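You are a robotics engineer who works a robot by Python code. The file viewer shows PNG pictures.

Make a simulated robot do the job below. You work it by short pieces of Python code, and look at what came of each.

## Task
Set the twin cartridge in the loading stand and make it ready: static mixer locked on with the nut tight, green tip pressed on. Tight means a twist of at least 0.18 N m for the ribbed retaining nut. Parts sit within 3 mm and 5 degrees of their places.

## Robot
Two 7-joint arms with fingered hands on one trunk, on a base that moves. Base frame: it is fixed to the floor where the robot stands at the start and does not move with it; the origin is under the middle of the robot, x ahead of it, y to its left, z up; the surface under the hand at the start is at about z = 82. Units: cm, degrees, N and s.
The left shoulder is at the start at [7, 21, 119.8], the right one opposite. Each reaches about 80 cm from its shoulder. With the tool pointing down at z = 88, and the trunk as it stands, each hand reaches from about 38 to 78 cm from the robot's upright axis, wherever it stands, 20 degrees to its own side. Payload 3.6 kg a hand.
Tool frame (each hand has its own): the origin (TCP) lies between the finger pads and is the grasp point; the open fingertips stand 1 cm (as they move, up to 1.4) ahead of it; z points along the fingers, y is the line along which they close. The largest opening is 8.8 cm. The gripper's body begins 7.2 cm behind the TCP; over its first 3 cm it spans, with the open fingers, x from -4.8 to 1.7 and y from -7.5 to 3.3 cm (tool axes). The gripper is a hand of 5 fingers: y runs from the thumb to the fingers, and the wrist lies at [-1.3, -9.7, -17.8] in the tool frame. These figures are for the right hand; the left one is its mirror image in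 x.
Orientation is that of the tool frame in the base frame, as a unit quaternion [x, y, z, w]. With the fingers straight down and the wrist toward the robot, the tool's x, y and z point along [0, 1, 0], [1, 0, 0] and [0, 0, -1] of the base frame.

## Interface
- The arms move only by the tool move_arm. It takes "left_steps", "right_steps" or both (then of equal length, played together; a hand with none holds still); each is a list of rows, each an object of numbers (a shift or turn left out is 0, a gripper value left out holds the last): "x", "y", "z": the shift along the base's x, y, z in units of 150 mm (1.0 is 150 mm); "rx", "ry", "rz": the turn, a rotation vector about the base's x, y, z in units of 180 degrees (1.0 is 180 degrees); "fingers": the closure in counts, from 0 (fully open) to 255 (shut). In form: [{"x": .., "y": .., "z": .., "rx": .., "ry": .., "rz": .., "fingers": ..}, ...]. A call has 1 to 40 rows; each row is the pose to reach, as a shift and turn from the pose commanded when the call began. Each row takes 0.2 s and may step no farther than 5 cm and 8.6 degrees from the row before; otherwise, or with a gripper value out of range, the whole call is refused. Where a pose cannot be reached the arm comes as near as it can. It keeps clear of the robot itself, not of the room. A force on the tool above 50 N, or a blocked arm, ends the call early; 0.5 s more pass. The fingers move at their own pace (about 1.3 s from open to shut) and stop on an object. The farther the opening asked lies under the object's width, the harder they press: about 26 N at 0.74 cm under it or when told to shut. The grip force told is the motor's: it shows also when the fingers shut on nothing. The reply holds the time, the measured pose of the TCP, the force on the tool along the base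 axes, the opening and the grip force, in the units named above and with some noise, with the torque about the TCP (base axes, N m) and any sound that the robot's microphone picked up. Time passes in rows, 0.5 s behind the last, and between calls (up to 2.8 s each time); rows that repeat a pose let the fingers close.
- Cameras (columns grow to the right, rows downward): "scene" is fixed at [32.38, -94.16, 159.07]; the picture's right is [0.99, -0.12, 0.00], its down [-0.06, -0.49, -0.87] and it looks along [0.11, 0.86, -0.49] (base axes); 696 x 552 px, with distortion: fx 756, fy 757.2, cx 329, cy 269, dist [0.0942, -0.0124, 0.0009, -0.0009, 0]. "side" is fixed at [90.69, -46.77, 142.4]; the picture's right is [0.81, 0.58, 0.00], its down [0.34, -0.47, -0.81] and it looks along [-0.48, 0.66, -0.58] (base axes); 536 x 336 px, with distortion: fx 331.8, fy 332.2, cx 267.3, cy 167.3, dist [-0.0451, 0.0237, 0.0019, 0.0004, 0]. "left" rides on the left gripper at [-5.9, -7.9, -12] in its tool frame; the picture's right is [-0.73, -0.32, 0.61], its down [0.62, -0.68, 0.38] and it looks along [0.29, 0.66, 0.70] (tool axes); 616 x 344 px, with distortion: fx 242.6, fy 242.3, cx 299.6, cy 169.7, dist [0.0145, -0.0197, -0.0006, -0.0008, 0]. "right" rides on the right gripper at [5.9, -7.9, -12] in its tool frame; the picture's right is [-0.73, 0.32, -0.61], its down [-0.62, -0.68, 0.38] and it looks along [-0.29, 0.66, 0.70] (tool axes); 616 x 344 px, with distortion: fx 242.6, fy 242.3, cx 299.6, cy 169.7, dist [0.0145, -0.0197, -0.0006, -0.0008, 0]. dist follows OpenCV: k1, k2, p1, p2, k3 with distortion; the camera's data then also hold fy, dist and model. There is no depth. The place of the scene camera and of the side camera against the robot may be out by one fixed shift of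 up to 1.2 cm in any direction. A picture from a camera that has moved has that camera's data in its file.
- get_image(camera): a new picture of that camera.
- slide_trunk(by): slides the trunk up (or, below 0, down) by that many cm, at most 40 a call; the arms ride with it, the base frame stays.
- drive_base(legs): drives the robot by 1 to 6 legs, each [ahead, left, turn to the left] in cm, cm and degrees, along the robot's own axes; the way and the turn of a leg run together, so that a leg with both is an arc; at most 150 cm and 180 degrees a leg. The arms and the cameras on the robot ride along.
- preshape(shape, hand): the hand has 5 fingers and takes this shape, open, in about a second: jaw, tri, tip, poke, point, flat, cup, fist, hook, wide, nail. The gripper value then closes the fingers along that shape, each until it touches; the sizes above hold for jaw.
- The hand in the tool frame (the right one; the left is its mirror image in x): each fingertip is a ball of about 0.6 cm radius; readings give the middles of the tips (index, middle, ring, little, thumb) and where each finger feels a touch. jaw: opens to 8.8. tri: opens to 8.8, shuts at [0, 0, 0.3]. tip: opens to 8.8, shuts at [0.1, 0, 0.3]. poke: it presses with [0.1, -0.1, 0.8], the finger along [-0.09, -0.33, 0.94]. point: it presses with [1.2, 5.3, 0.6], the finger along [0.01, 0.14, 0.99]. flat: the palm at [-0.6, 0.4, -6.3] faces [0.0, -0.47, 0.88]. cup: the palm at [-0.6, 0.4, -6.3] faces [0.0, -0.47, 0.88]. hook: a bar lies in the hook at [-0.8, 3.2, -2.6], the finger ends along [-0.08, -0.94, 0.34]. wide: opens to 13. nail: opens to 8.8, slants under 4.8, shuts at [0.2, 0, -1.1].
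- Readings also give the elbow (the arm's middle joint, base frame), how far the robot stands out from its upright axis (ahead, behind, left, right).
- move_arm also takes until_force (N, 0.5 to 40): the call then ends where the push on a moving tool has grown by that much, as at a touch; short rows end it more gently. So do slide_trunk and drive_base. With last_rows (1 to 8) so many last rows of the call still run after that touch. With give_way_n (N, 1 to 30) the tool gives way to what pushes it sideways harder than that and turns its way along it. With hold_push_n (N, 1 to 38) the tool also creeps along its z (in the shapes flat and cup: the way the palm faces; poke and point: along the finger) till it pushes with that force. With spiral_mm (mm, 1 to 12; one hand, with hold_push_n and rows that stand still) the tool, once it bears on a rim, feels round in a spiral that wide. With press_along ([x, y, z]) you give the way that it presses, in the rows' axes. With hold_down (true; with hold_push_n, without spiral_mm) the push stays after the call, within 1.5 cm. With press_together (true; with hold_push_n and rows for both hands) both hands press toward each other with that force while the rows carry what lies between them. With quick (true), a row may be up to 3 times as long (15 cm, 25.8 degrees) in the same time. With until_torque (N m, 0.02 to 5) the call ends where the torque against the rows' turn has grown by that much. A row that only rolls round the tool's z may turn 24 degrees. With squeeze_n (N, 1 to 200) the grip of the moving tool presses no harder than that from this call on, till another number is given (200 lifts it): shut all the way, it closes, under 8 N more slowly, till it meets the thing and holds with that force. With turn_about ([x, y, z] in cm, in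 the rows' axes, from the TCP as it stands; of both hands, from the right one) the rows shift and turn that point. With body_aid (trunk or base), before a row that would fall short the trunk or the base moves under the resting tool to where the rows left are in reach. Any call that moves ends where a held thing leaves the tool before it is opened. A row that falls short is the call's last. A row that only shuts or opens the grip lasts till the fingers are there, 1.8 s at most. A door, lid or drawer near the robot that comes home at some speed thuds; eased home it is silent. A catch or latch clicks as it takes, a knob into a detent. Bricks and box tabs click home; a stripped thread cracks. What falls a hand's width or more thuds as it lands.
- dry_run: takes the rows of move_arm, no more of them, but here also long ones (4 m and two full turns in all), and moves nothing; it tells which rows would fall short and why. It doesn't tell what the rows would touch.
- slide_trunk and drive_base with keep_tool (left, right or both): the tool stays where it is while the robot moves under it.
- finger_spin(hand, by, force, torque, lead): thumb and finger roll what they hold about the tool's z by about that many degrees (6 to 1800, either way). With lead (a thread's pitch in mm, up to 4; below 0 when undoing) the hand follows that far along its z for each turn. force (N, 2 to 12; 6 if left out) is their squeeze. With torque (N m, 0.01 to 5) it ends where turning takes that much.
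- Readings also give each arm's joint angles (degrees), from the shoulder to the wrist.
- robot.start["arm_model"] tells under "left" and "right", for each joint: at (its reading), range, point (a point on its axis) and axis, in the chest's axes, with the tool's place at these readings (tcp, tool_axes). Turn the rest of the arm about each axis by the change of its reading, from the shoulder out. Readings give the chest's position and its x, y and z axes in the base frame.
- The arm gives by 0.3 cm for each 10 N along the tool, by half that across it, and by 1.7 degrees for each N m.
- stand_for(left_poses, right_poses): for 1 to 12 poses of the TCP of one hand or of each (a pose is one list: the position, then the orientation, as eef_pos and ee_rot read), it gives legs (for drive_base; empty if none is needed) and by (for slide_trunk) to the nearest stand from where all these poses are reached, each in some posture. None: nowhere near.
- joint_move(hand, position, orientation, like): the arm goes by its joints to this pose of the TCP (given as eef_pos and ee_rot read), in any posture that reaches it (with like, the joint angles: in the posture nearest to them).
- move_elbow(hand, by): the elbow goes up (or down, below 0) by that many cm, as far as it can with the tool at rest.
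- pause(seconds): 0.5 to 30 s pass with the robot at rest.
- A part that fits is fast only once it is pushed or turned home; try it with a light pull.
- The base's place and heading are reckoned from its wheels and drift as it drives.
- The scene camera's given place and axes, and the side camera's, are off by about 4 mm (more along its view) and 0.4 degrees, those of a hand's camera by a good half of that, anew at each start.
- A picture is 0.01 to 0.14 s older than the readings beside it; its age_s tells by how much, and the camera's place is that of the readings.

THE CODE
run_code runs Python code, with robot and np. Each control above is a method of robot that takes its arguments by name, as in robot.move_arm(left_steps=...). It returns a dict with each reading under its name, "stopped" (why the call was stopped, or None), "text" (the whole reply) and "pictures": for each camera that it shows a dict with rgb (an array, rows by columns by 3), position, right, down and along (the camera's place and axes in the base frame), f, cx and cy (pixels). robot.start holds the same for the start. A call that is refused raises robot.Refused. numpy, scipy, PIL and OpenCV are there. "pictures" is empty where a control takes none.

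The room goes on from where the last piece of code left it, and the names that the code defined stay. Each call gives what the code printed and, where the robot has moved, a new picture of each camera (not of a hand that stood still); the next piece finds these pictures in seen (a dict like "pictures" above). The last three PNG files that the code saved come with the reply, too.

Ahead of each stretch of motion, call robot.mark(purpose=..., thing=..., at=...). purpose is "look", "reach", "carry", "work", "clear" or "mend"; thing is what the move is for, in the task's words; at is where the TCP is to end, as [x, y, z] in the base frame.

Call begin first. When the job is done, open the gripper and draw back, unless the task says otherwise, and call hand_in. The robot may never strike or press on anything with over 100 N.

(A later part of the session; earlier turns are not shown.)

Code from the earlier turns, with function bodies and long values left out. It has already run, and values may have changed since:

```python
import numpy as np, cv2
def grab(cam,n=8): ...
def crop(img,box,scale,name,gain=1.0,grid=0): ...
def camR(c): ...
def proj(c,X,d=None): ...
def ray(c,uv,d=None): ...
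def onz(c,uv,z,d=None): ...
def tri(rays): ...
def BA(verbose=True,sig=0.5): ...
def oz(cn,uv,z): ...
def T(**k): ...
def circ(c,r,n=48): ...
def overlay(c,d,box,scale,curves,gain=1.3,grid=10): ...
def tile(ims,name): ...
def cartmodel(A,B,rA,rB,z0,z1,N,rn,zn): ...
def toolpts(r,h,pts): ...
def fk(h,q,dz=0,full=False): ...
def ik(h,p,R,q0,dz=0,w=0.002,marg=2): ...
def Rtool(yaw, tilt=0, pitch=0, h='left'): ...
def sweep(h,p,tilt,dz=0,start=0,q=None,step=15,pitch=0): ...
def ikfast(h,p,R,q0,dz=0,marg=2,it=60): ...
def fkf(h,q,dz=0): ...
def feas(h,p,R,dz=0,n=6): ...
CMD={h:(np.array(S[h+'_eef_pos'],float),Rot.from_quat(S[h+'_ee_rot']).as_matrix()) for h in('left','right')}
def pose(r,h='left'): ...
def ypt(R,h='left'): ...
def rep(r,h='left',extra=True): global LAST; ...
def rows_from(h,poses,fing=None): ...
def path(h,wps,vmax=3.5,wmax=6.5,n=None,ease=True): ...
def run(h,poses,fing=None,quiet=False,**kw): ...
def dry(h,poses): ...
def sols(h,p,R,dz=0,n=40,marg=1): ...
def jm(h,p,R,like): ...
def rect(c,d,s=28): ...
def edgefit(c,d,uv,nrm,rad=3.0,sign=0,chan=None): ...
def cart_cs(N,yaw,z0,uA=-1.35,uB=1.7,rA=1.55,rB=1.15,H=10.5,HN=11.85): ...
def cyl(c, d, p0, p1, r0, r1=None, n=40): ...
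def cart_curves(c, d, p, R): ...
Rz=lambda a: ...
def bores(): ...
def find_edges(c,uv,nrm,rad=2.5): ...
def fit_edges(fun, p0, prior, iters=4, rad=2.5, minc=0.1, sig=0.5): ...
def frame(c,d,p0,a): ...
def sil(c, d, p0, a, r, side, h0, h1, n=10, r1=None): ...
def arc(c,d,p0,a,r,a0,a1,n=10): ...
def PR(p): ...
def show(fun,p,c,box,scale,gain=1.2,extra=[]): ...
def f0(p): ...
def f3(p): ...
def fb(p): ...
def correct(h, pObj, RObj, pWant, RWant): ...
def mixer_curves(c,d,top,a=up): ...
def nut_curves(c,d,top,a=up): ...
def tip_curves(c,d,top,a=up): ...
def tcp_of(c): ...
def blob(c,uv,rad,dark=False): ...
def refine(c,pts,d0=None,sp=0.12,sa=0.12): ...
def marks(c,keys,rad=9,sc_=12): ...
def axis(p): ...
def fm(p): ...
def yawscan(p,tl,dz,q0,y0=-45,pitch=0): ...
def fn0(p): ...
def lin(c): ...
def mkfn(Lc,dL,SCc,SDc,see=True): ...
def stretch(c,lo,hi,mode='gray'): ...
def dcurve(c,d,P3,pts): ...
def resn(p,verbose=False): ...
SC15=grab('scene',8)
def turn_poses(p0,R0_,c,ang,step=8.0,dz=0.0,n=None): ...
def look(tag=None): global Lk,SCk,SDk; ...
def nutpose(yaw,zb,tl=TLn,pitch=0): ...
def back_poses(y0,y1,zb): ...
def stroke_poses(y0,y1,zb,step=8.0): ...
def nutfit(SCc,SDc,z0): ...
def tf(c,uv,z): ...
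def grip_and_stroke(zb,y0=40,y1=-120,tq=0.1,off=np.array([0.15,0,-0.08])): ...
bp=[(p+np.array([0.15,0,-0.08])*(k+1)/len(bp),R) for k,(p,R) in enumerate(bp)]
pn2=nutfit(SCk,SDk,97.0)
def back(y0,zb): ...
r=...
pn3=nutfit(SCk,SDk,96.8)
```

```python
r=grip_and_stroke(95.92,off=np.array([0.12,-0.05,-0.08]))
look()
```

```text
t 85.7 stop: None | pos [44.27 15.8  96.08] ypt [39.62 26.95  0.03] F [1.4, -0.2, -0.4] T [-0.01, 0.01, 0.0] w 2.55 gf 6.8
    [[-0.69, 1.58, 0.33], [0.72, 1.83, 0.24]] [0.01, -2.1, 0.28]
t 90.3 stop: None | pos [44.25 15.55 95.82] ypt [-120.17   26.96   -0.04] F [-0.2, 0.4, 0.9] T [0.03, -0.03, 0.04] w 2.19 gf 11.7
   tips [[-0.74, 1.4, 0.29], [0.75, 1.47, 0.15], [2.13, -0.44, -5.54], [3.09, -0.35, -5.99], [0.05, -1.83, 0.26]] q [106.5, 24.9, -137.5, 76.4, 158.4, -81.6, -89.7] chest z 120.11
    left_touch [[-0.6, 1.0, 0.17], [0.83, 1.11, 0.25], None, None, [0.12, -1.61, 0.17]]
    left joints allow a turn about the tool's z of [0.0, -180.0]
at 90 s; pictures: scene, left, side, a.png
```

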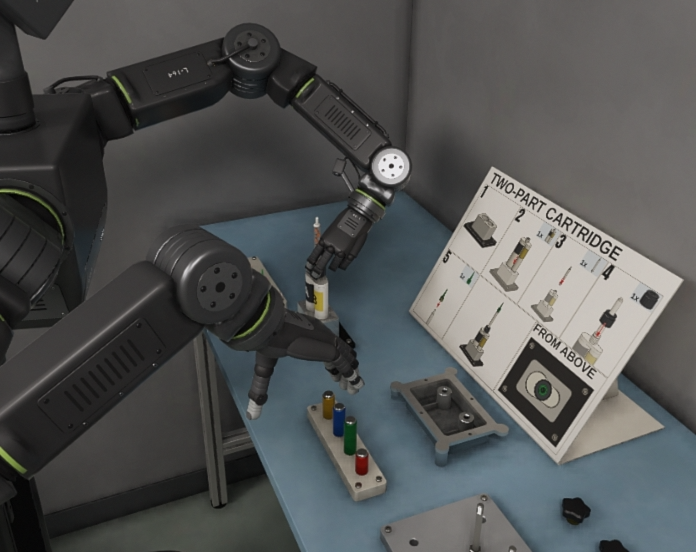

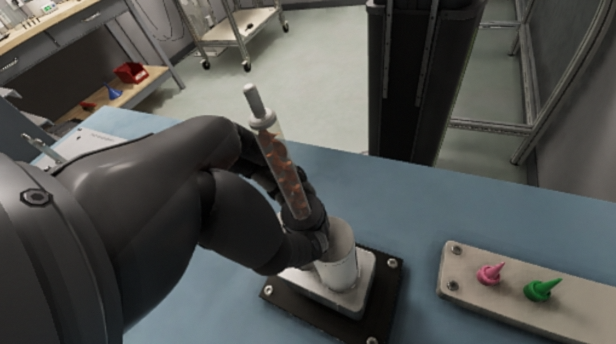

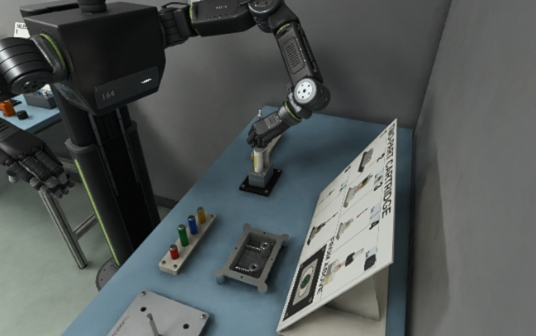

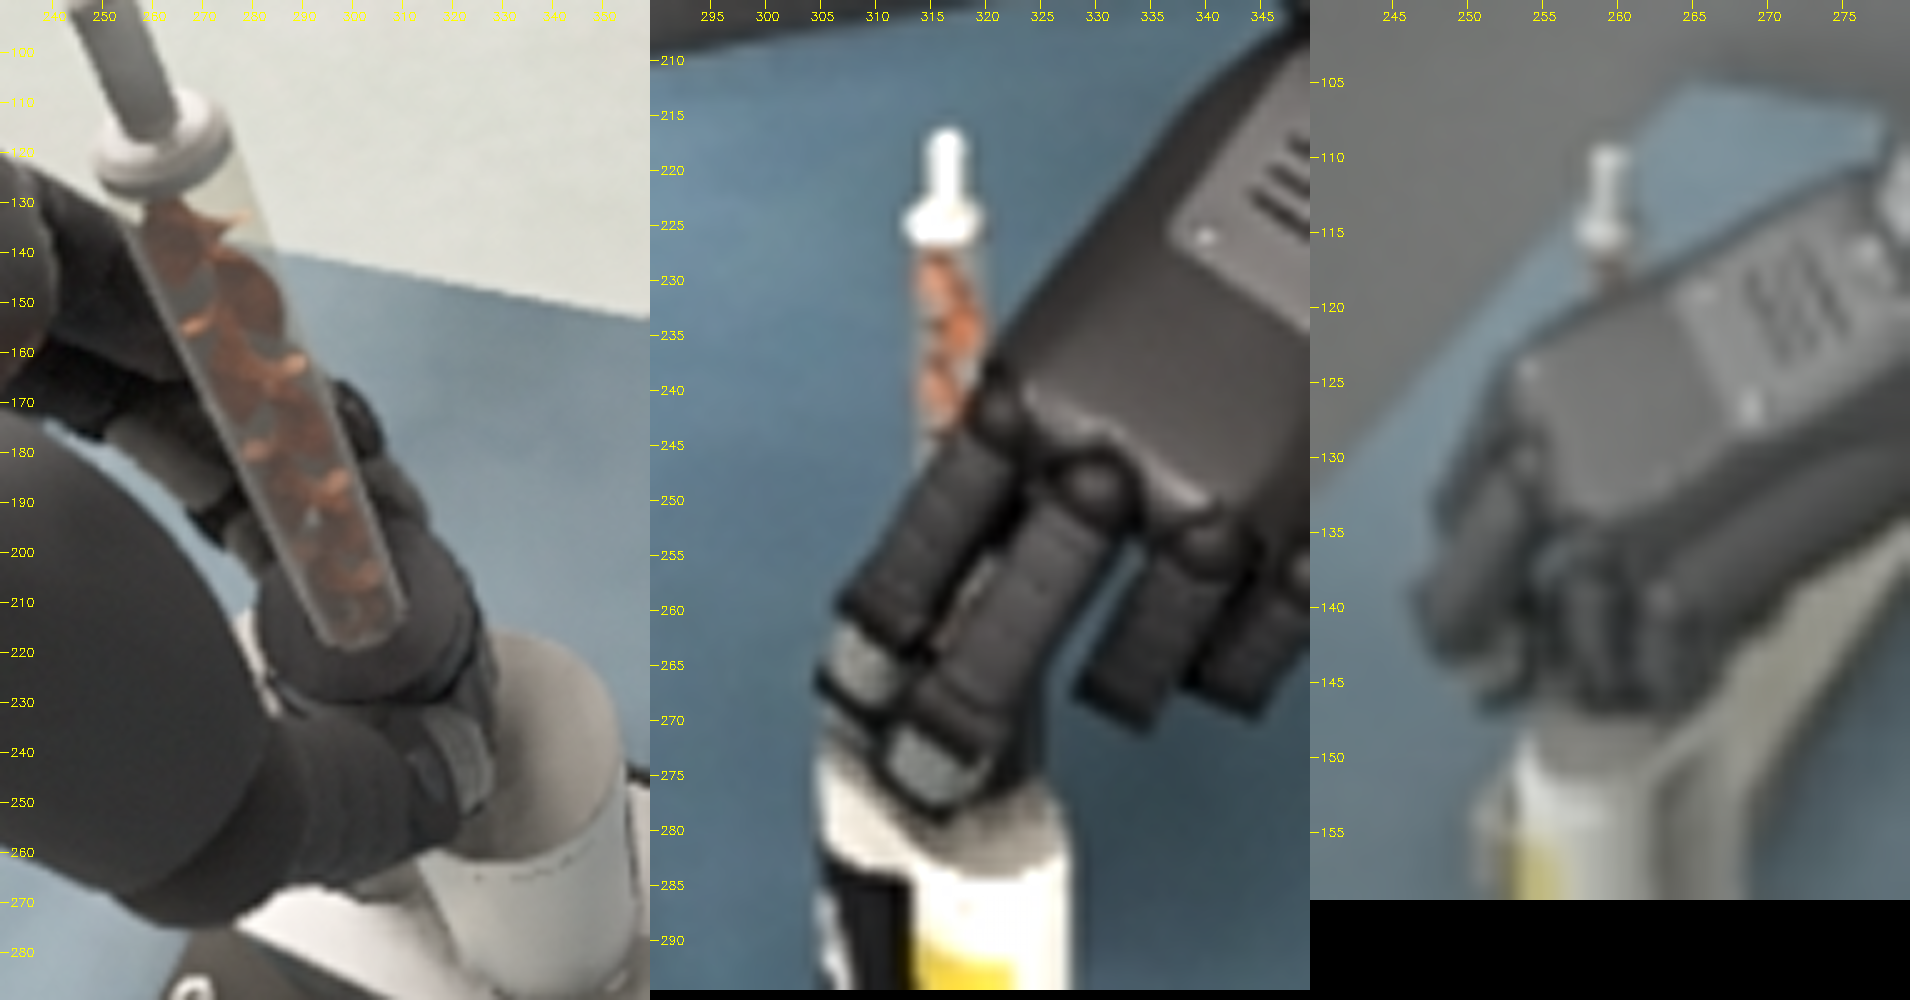

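```python
r=back(-120,95.8)
look(); pn4=nutfit(SCk,SDk,96.7); print(pn4)
```

```text
t 96.1 stop: None | pos [44.27 15.65 96.1 ] ypt [39.83 27.33  0.02] F [0.2, 1.2, -0.1] T [-0.03, -0.03, 0.01] w 4.06 gf 0.1
[44.22 15.45 96.86]
at 96 s; pictures: scene, left, side, a.png
```

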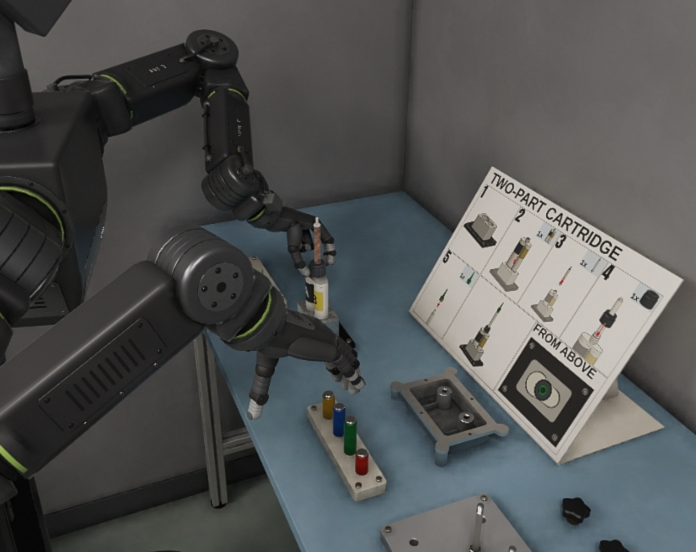

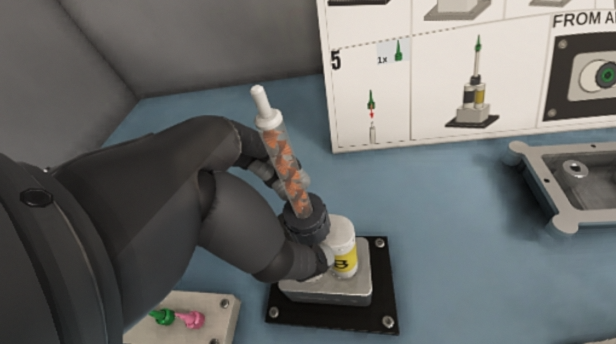

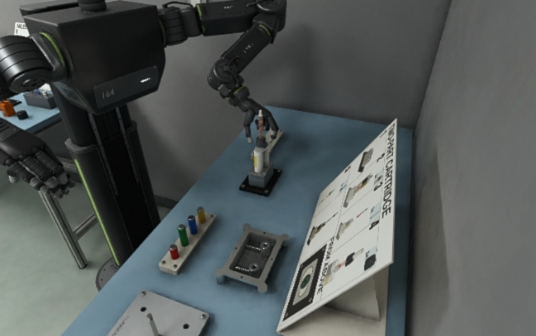

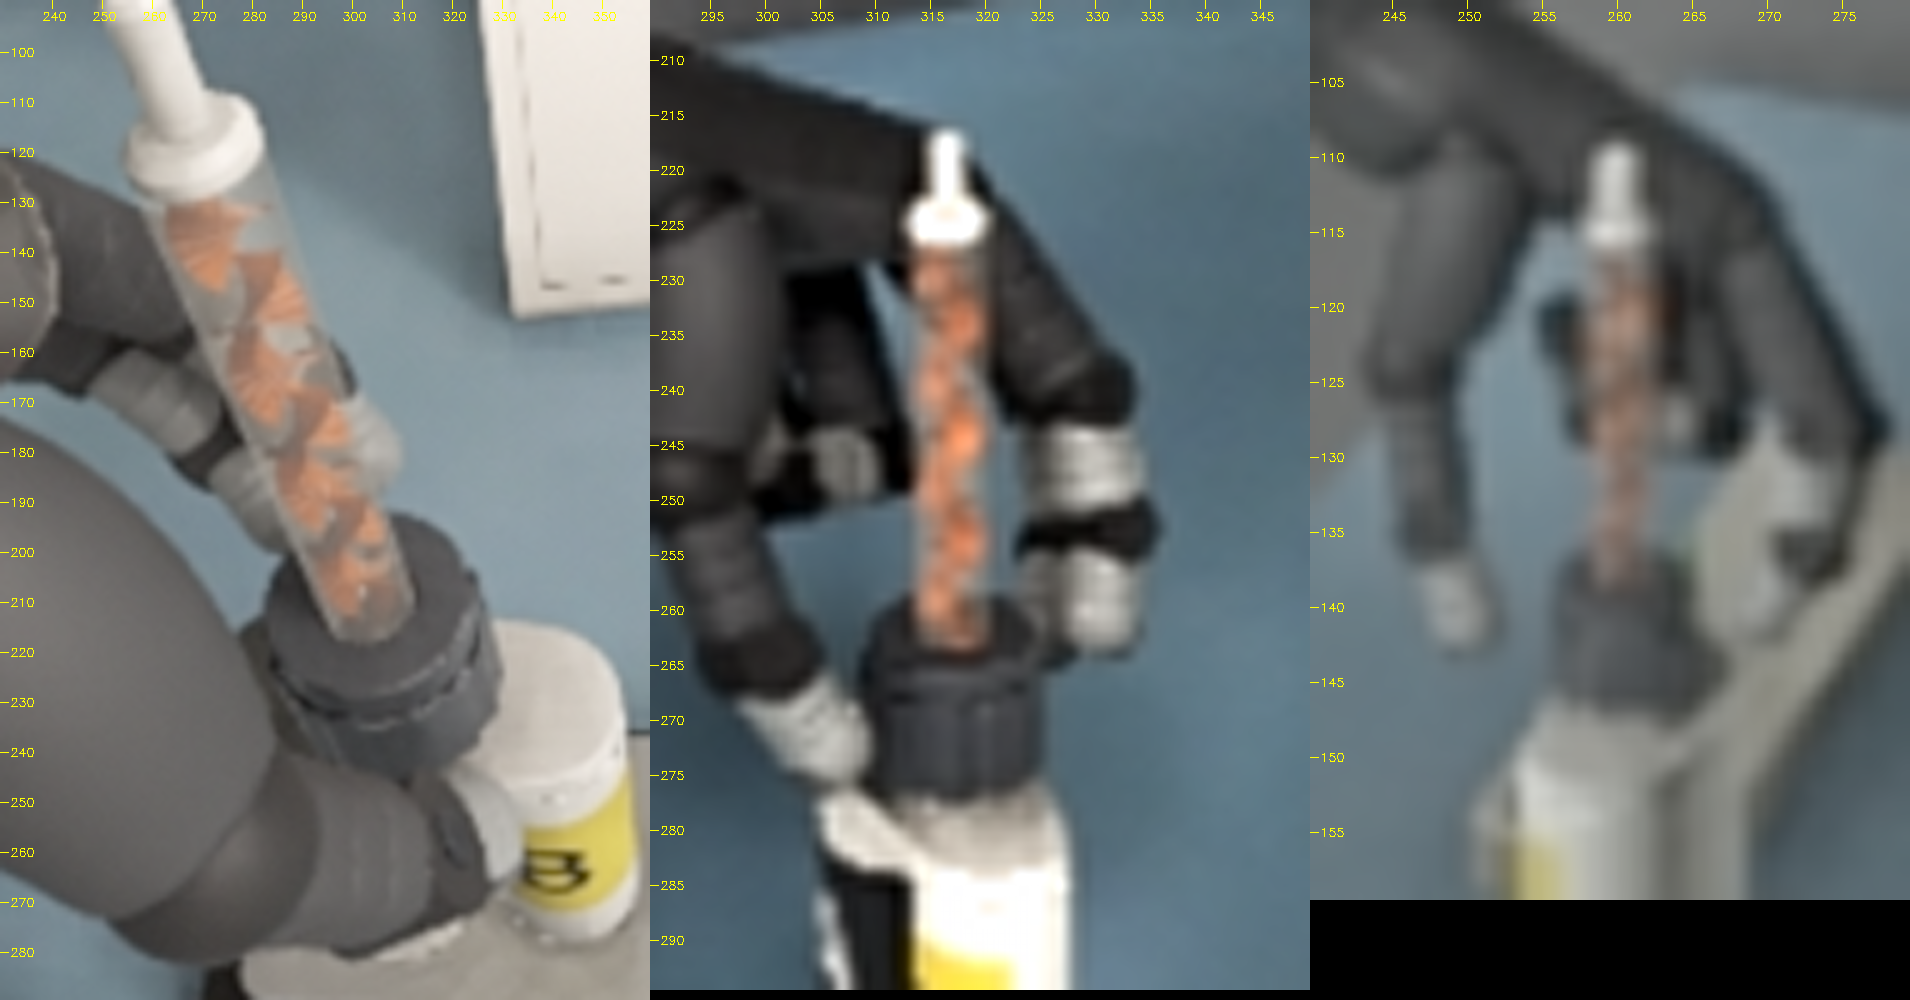

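```python
Lprev,SCprev=Lk,SCk
r=grip_and_stroke(95.8,off=np.array([0.12,-0.05,-0.08]))
look()
```

```text
t 97.9 stop: None | pos [44.21 15.68 96.01] ypt [39.88 27.05  0.01] F [0.4, -0.2, 2.2] T [0.01, -0.01, 0.02] w 2.41 gf 8.3
    [[-0.85, 1.83, 0.28], [0.66, 1.74, 0.13]] [-0.07, -1.58, 0.27]
t 102.5 stop: None | pos [44.28 15.51 95.92] ypt [-119.8    26.71   -0.07] F [2.3, 1.9, 3.6] T [0.03, -0.01, 0.01] w 2.3 gf 12.1
   tips [[-0.66, 1.65, 0.3], [0.8, 1.65, 0.2], [2.11, -0.32, -5.57], [3.11, -0.42, -5.96], [-0.07, -1.58, 0.27]] q [105.3, 25.8, -135.7, 76.3, 156.8, -81.6, -88.8] chest z 120.35
    left_touch [[-0.45, 1.41, 0.22], [0.61, 1.43, 0.28], None, None, [0.01, -1.19, 0.18]]
    left joints allow a turn about the tool's z of [0.0, -180.0]
at 102 s; pictures: scene, left, side, a.png
```

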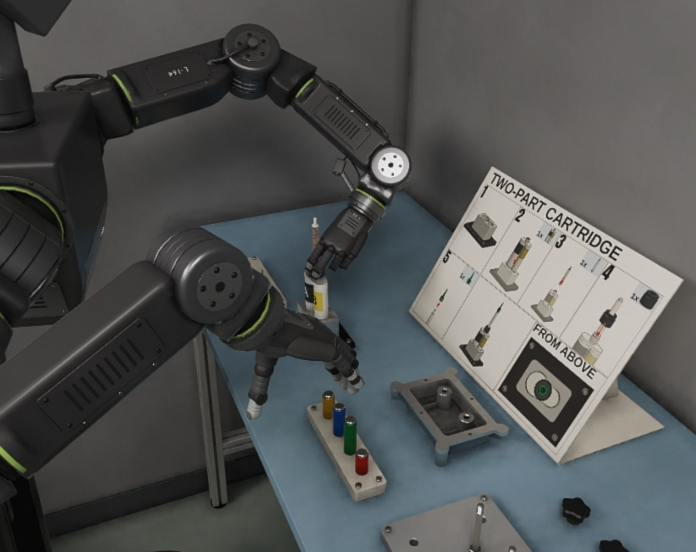

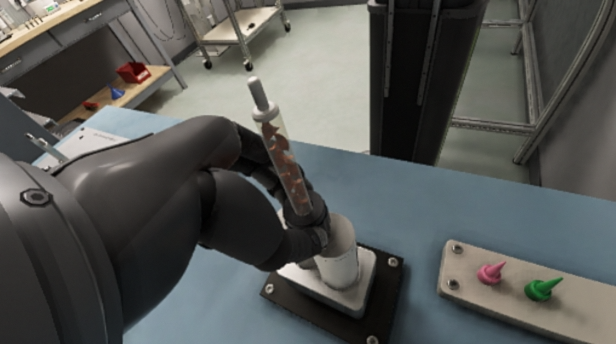

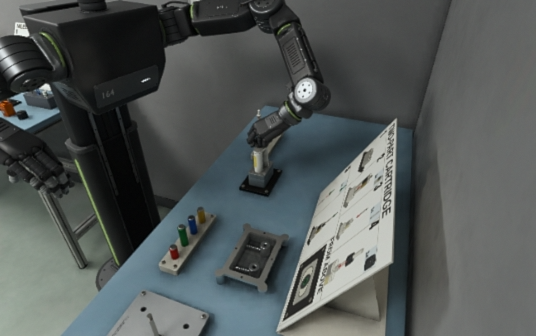

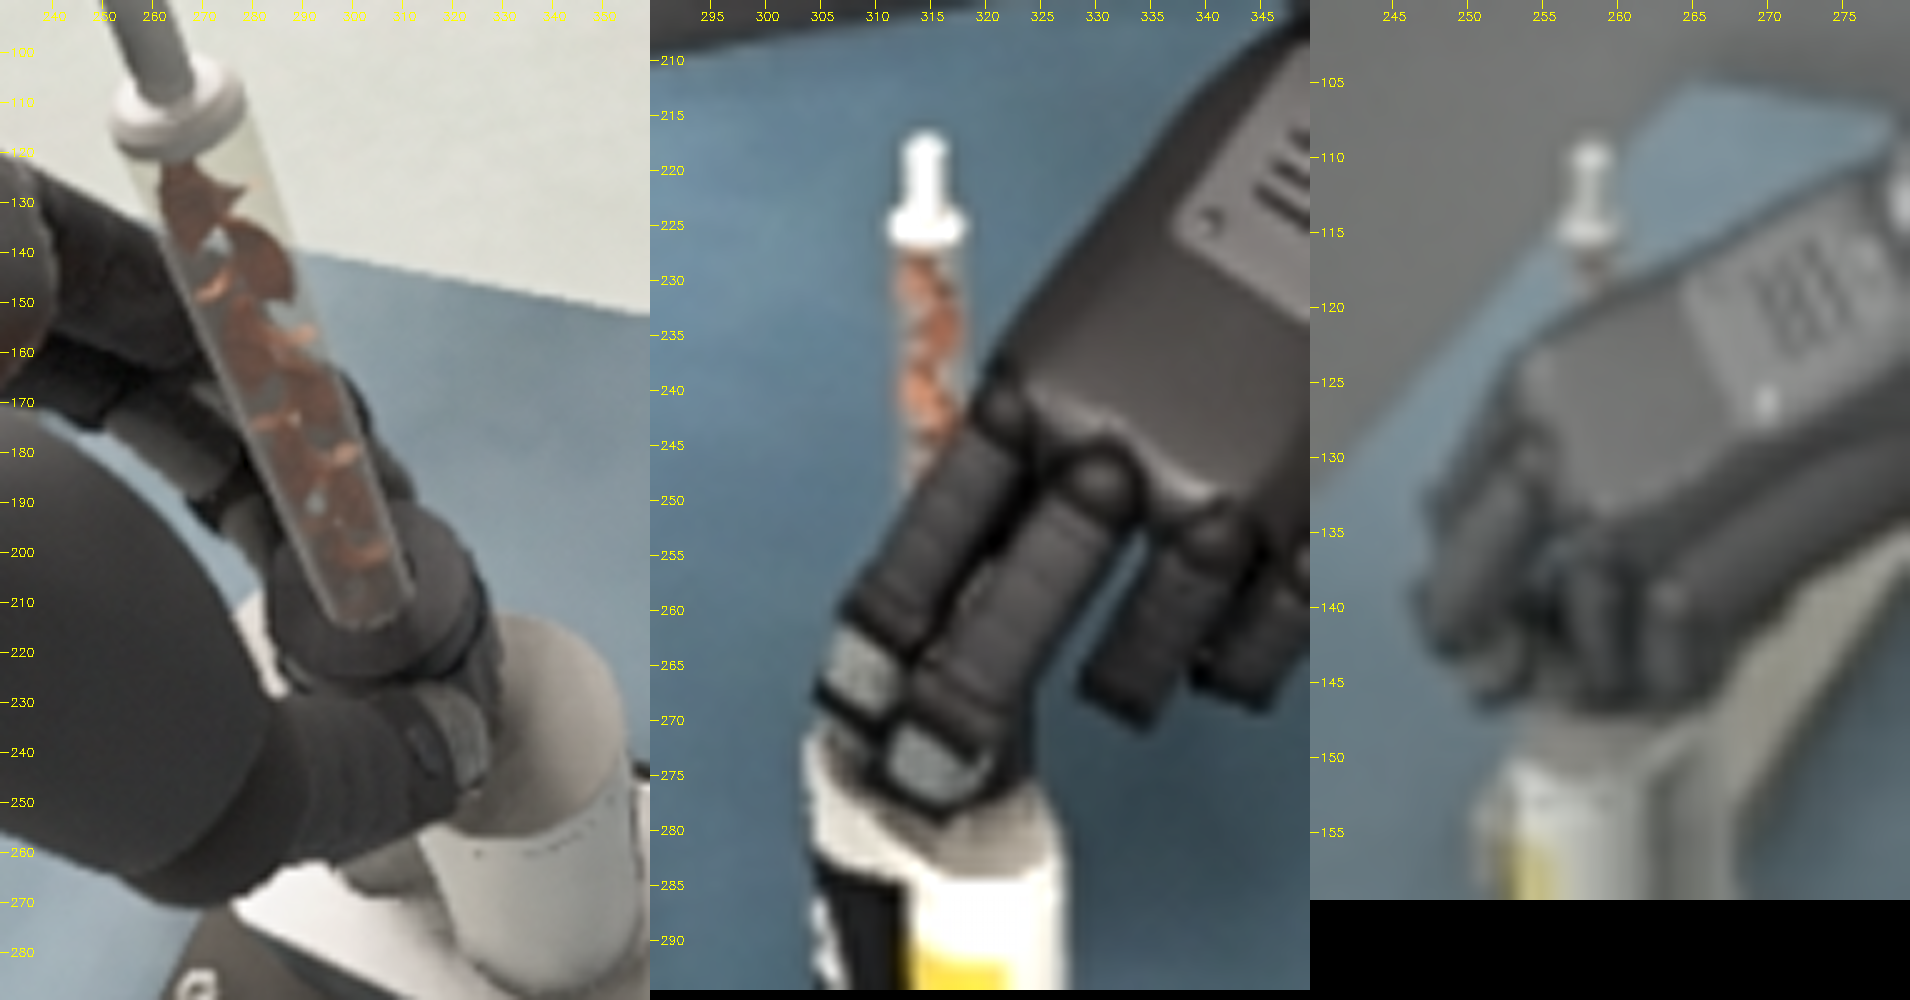

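```python
r=back(-120,95.72)
Lk=grab('left',4); SCk=grab('scene',10); SDk=grab('side',3)
ims=[crop(np.clip((c['f32']-10)*1.8,0,255),(300,245,335,295),15,None,1,5) for c in (SC15,SCprev,SCk)]
tile(ims,'a.png')
tile([crop(c['f32'],(270,175,360,275),9,None,1.4,10) for c in (Lprev,Lk)],'b.png')
print(nutfit(SCk,SDk,96.7))
```

```text
t 109.3 stop: None | pos [44.14 15.69 95.95] ypt [39.57 27.05 -0.17] F [-0.5, 0.0, -0.1] T [-0.03, -0.02, 0.0] w 3.96 gf 0.0
[44.22 15.45 96.76]
at 109 s; pictures: scene, left, side, a.png, b.png
```

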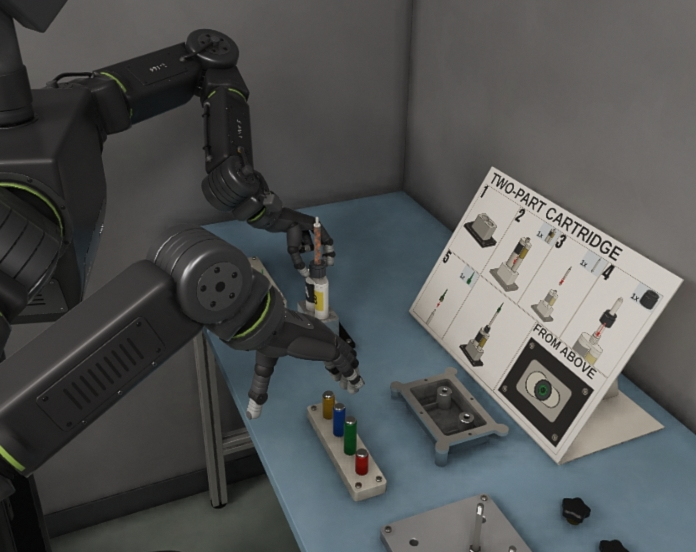

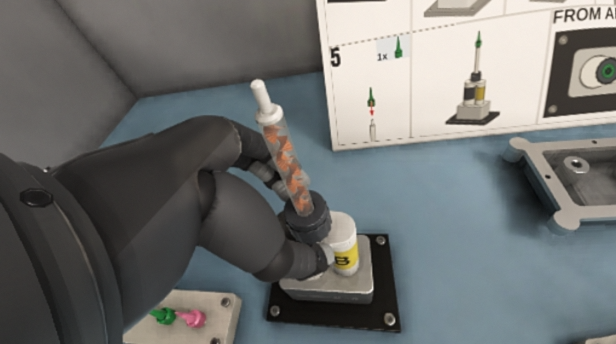

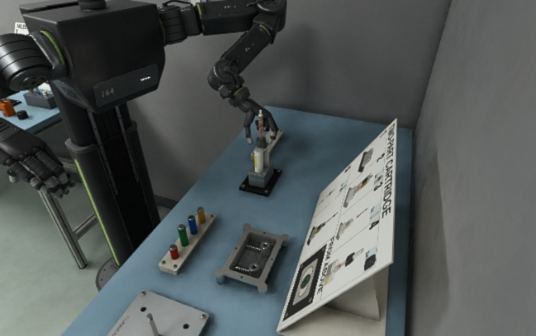

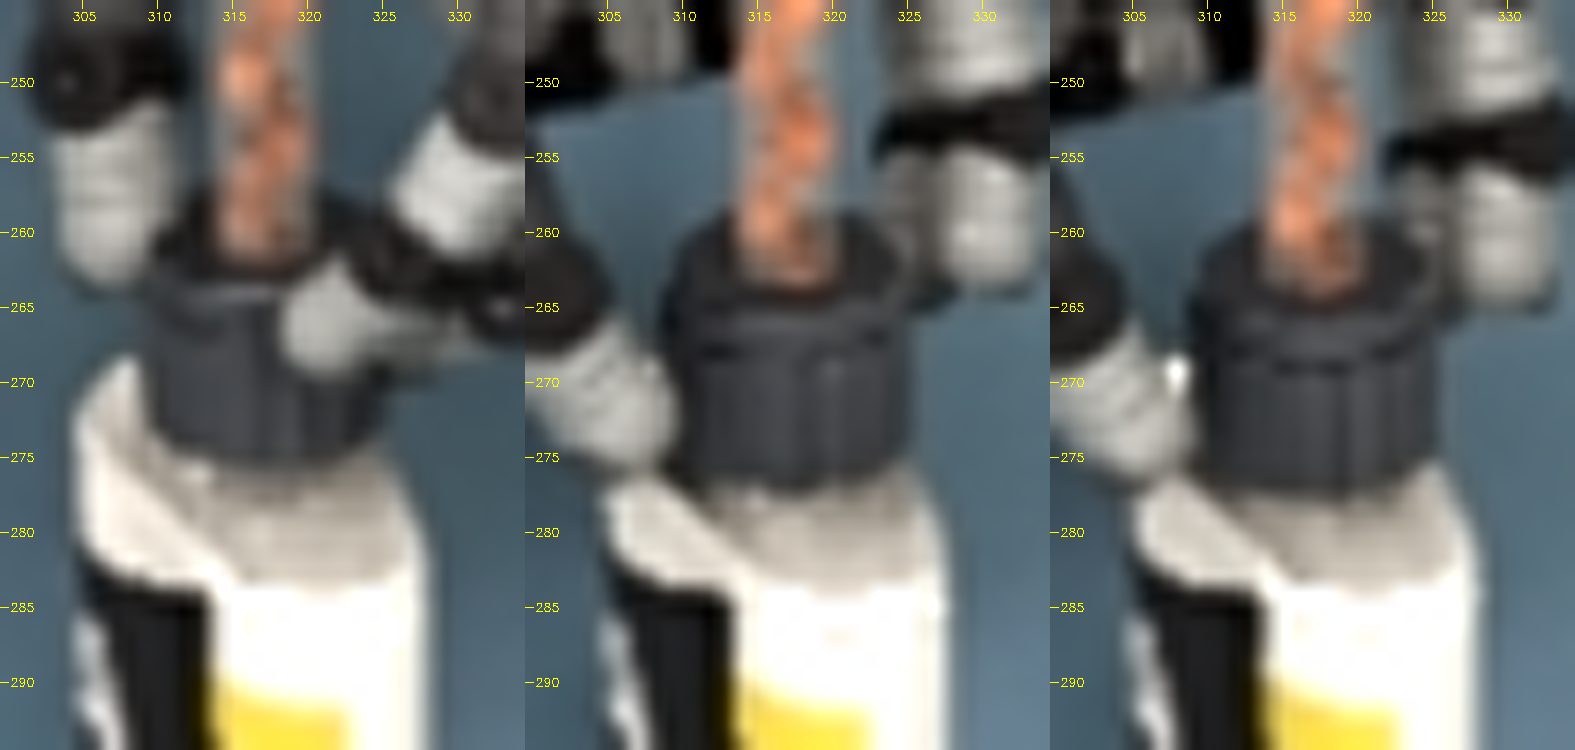

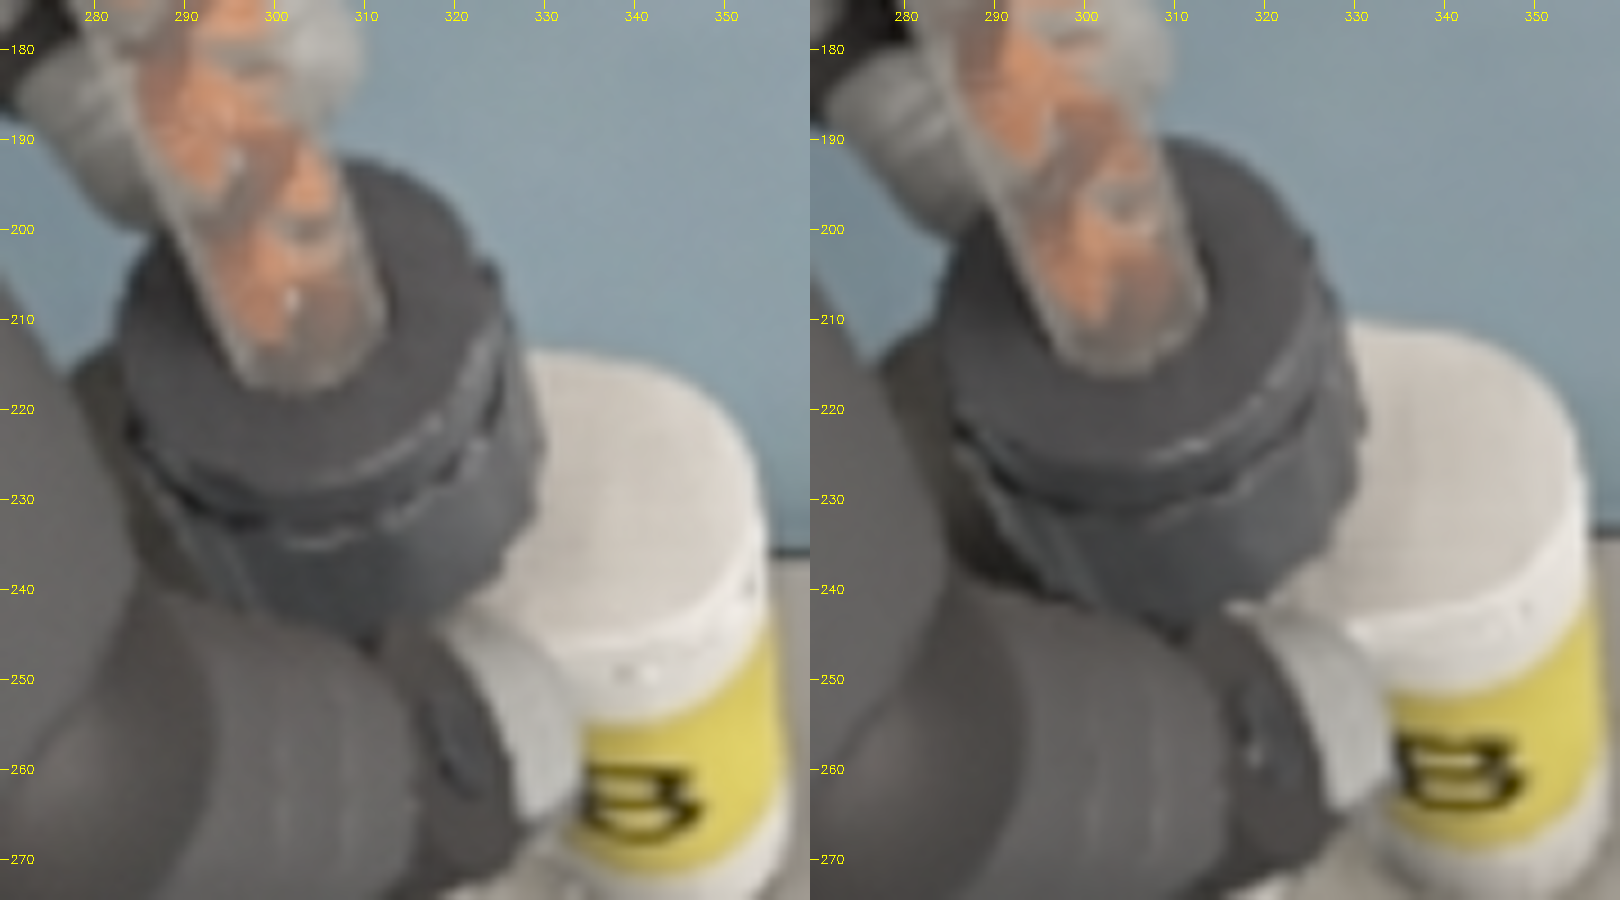

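```python
zb=95.75
for k in range(2):
    r=grip_and_stroke(zb,off=np.array([0.1,-0.08,-0.05]))
    if r['stopped'] or abs(r['left_torque'][2])>0.09: break
    zb-=0.09
    r=back(-120,zb)
look(); print(nutfit(SCk,SDk,96.6),zb)
```

```text
t 110.9 stop: None | pos [44.15 15.69 95.97] ypt [39.45 26.84 -0.25] F [-0.8, -0.4, 0.2] T [-0.02, 0.02, -0.03] w 2.5 gf 8.4
    [[-0.69, 1.83, 0.35], [0.81, 1.67, 0.3]] [0.02, -1.56, 0.24]
t 115.5 stop: None | pos [44.36 15.31 95.91] ypt [-119.65   26.56   -0.03] F [3.7, -0.6, 3.0] T [-0.02, -0.02, 0.02] w 2.13 gf 12.1
   tips [[-0.66, 1.71, 0.31], [0.9, 1.6, 0.25], [2.07, -0.38, -5.46], [3.1, -0.51, -6.01], [0.01, -1.75, 0.26]] q [103.4, 26.5, -133.4, 75.9, 154.6, -81.5, -87.7] chest z 120.93
    left_touch [[-0.7, 1.23, 0.32], [0.51, 1.31, 0.6], None, None, [-0.12, -1.24, 0.31]]
    left joints allow a turn about the tool's z of [0.0, -180.0]
t 122.0 stop: None | pos [44.13 15.6  95.64] ypt [39.73 27.32  0.04] F [0.6, -0.2, 0.2] T [-0.01, 0.01, 0.04] w 3.94 gf 0.1
t 123.8 stop: None | pos [44.1  15.65 95.67] ypt [39.64 26.91  0.13] F [0.3, -0.3, 0.9] T [-0.02, 0.01, 0.04] w 2.17 gf 9.2
    [[-0.75, 1.67, 0.3], [0.83, 1.64, 0.29]] [-0.07, -1.67, 0.26]
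t 128.4 stop: None | pos [44.4  15.31 95.56] ypt [-120.08   26.53    0.19] F [0.5, -0.2, 3.1] T [0.05, -0.03, 0.02] w 2.11 gf 11.9
   tips [[-0.75, 1.46, 0.37], [0.73, 1.53, 0.29], [2.07, -0.42, -5.41], [3.1, -0.52, -5.84], [-0.07, -1.67, 0.26]] q [102.7, 26.3, -133.4, 75.4, 154.5, -81.6, -88.4] chest z 121.14
    left_touch [[-0.65, 1.23, 0.4], [0.73, 1.28, 0.37], None, None, [0.02, -1.32, 0.23]]
    left joints allow a turn about the tool's z of [0.0, -180.0]
t 134.5 stop: None | pos [44.34 15.73 95.77] ypt [39.82 27.23 -0.03] F [-0.5, -0.8, 0.3] T [0.0, 0.01, -0.03] w 3.9 gf 0.1
[44.22 15.45 96.6 ] 95.57
at 134 s; pictures: scene, side, a.png
```

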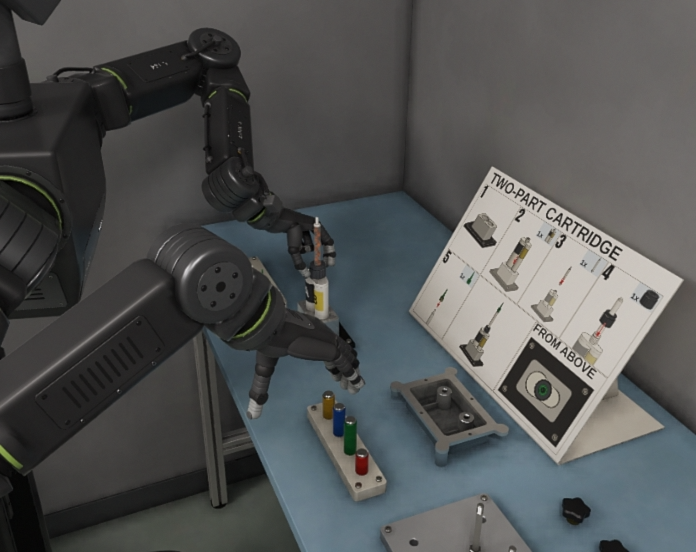

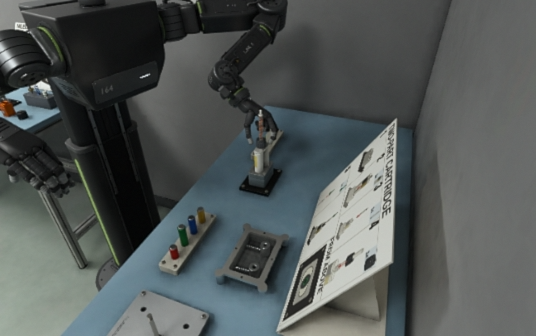

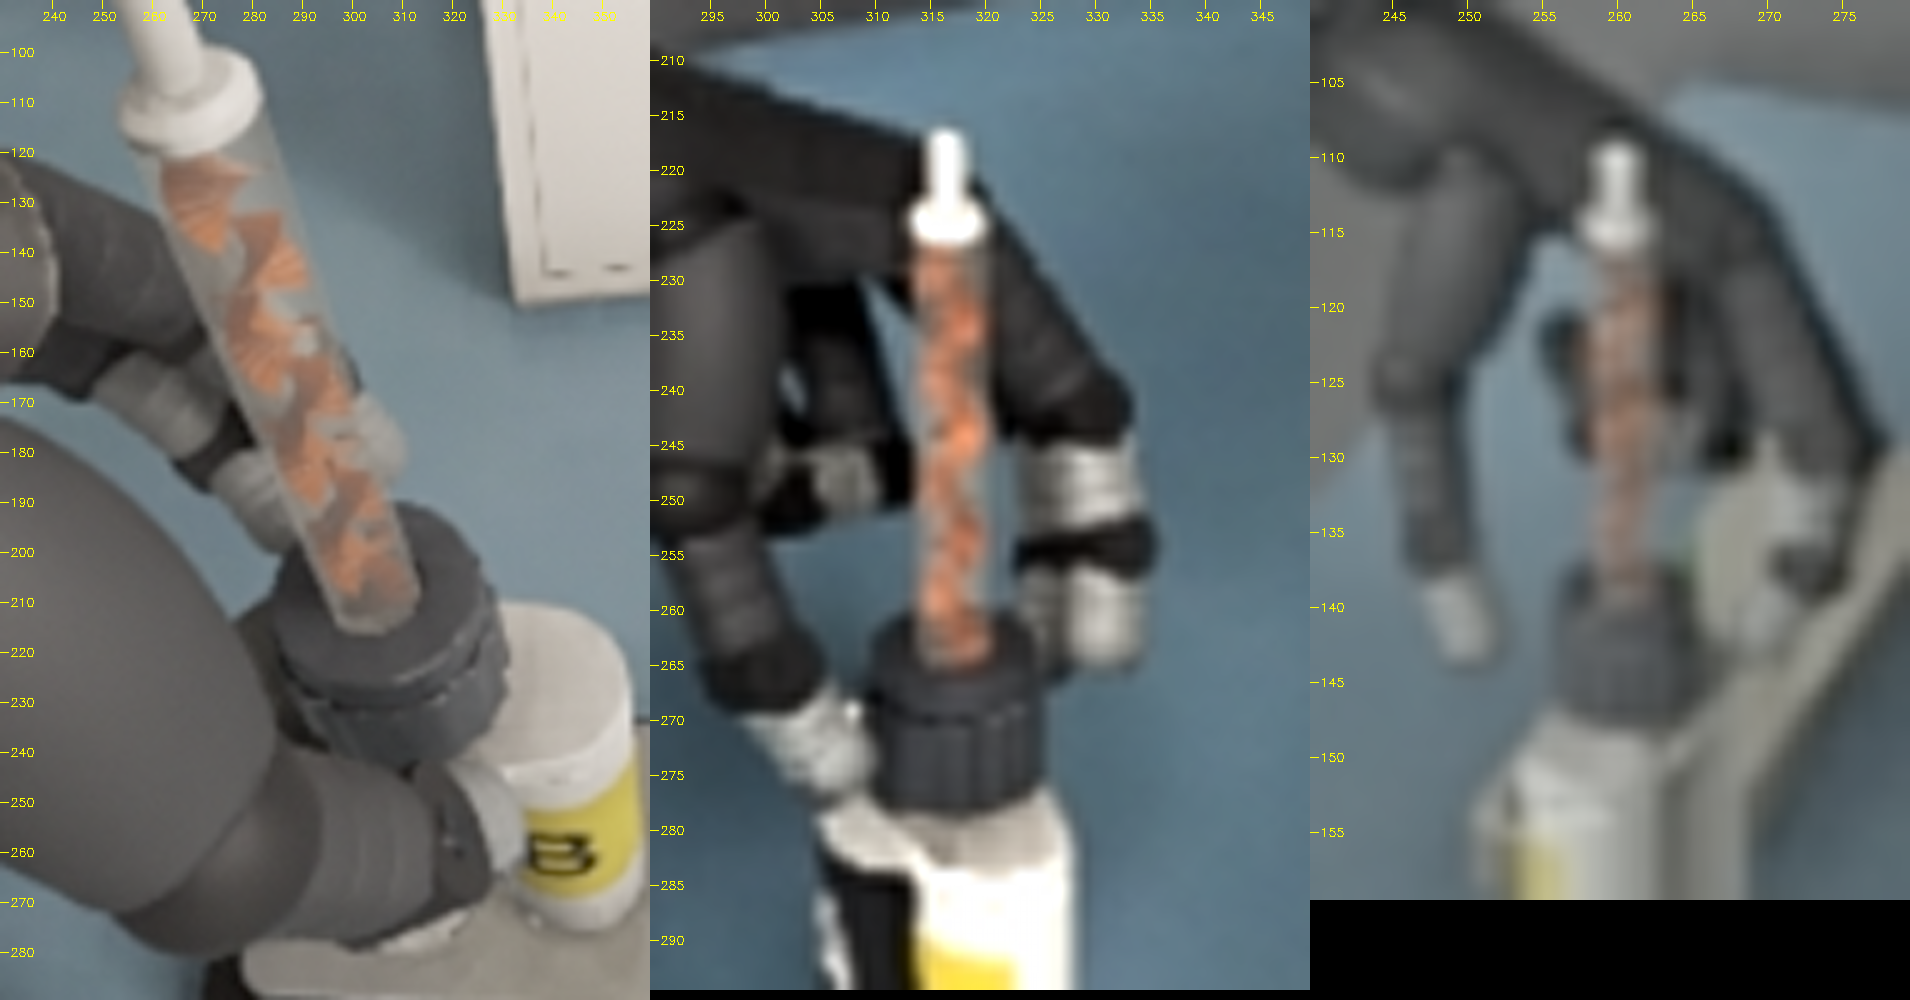

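```python
for k in range(2):
    r=grip_and_stroke(zb+0.05,off=np.array([0.08,-0.08,-0.05]))
    if r['stopped'] or abs(r['left_torque'][2])>0.09: break
    if k==1: break
    zb-=0.06
    r=back(-120,zb+0.05)
look(); print(zb)
```

```text
t 135.9 stop: None | pos [44.33 15.63 95.85] ypt [39.7  27.11 -0.05] F [0.1, -0.1, 0.2] T [0.01, 0.03, 0.02] w 2.4 gf 5.5
    [[-0.73, 1.74, 0.31], [0.72, 1.63, 0.43]] [0.0, -1.91, 0.28]
t 138.3 stop: stopped in row 9 (left hand): the torque grew by the amount asked; the commanded pose is now the measured one | pos [44.27 15.79 95.71] ypt [-21.29  26.88  -0.02] F [2.2, -1.2, 0.8] T [0.03, -0.05, 0.13] w 2.12 gf 12.2
   tips [[-0.7, 1.58, 0.27], [0.86, 1.5, 0.29], [2.1, -0.39, -5.52], [3.15, -0.37, -5.93], [-0.11, -1.82, 0.19]] q [117.7, 60.8, -144.3, 123.0, 70.1, -14.1, 58.2] chest z 121.18
    left_touch [[-0.55, 1.32, 0.2], [0.64, 1.11, 0.35], None, None, [-0.05, -1.5, 0.24]]
    left joints allow a turn about the tool's z of [0.0, -160.0]
    stopped in row 9 (left hand) the torque grew by the amount asked; the commanded pose is now the measured one
95.57
at 138 s; pictures: scene, left, side, a.png
```

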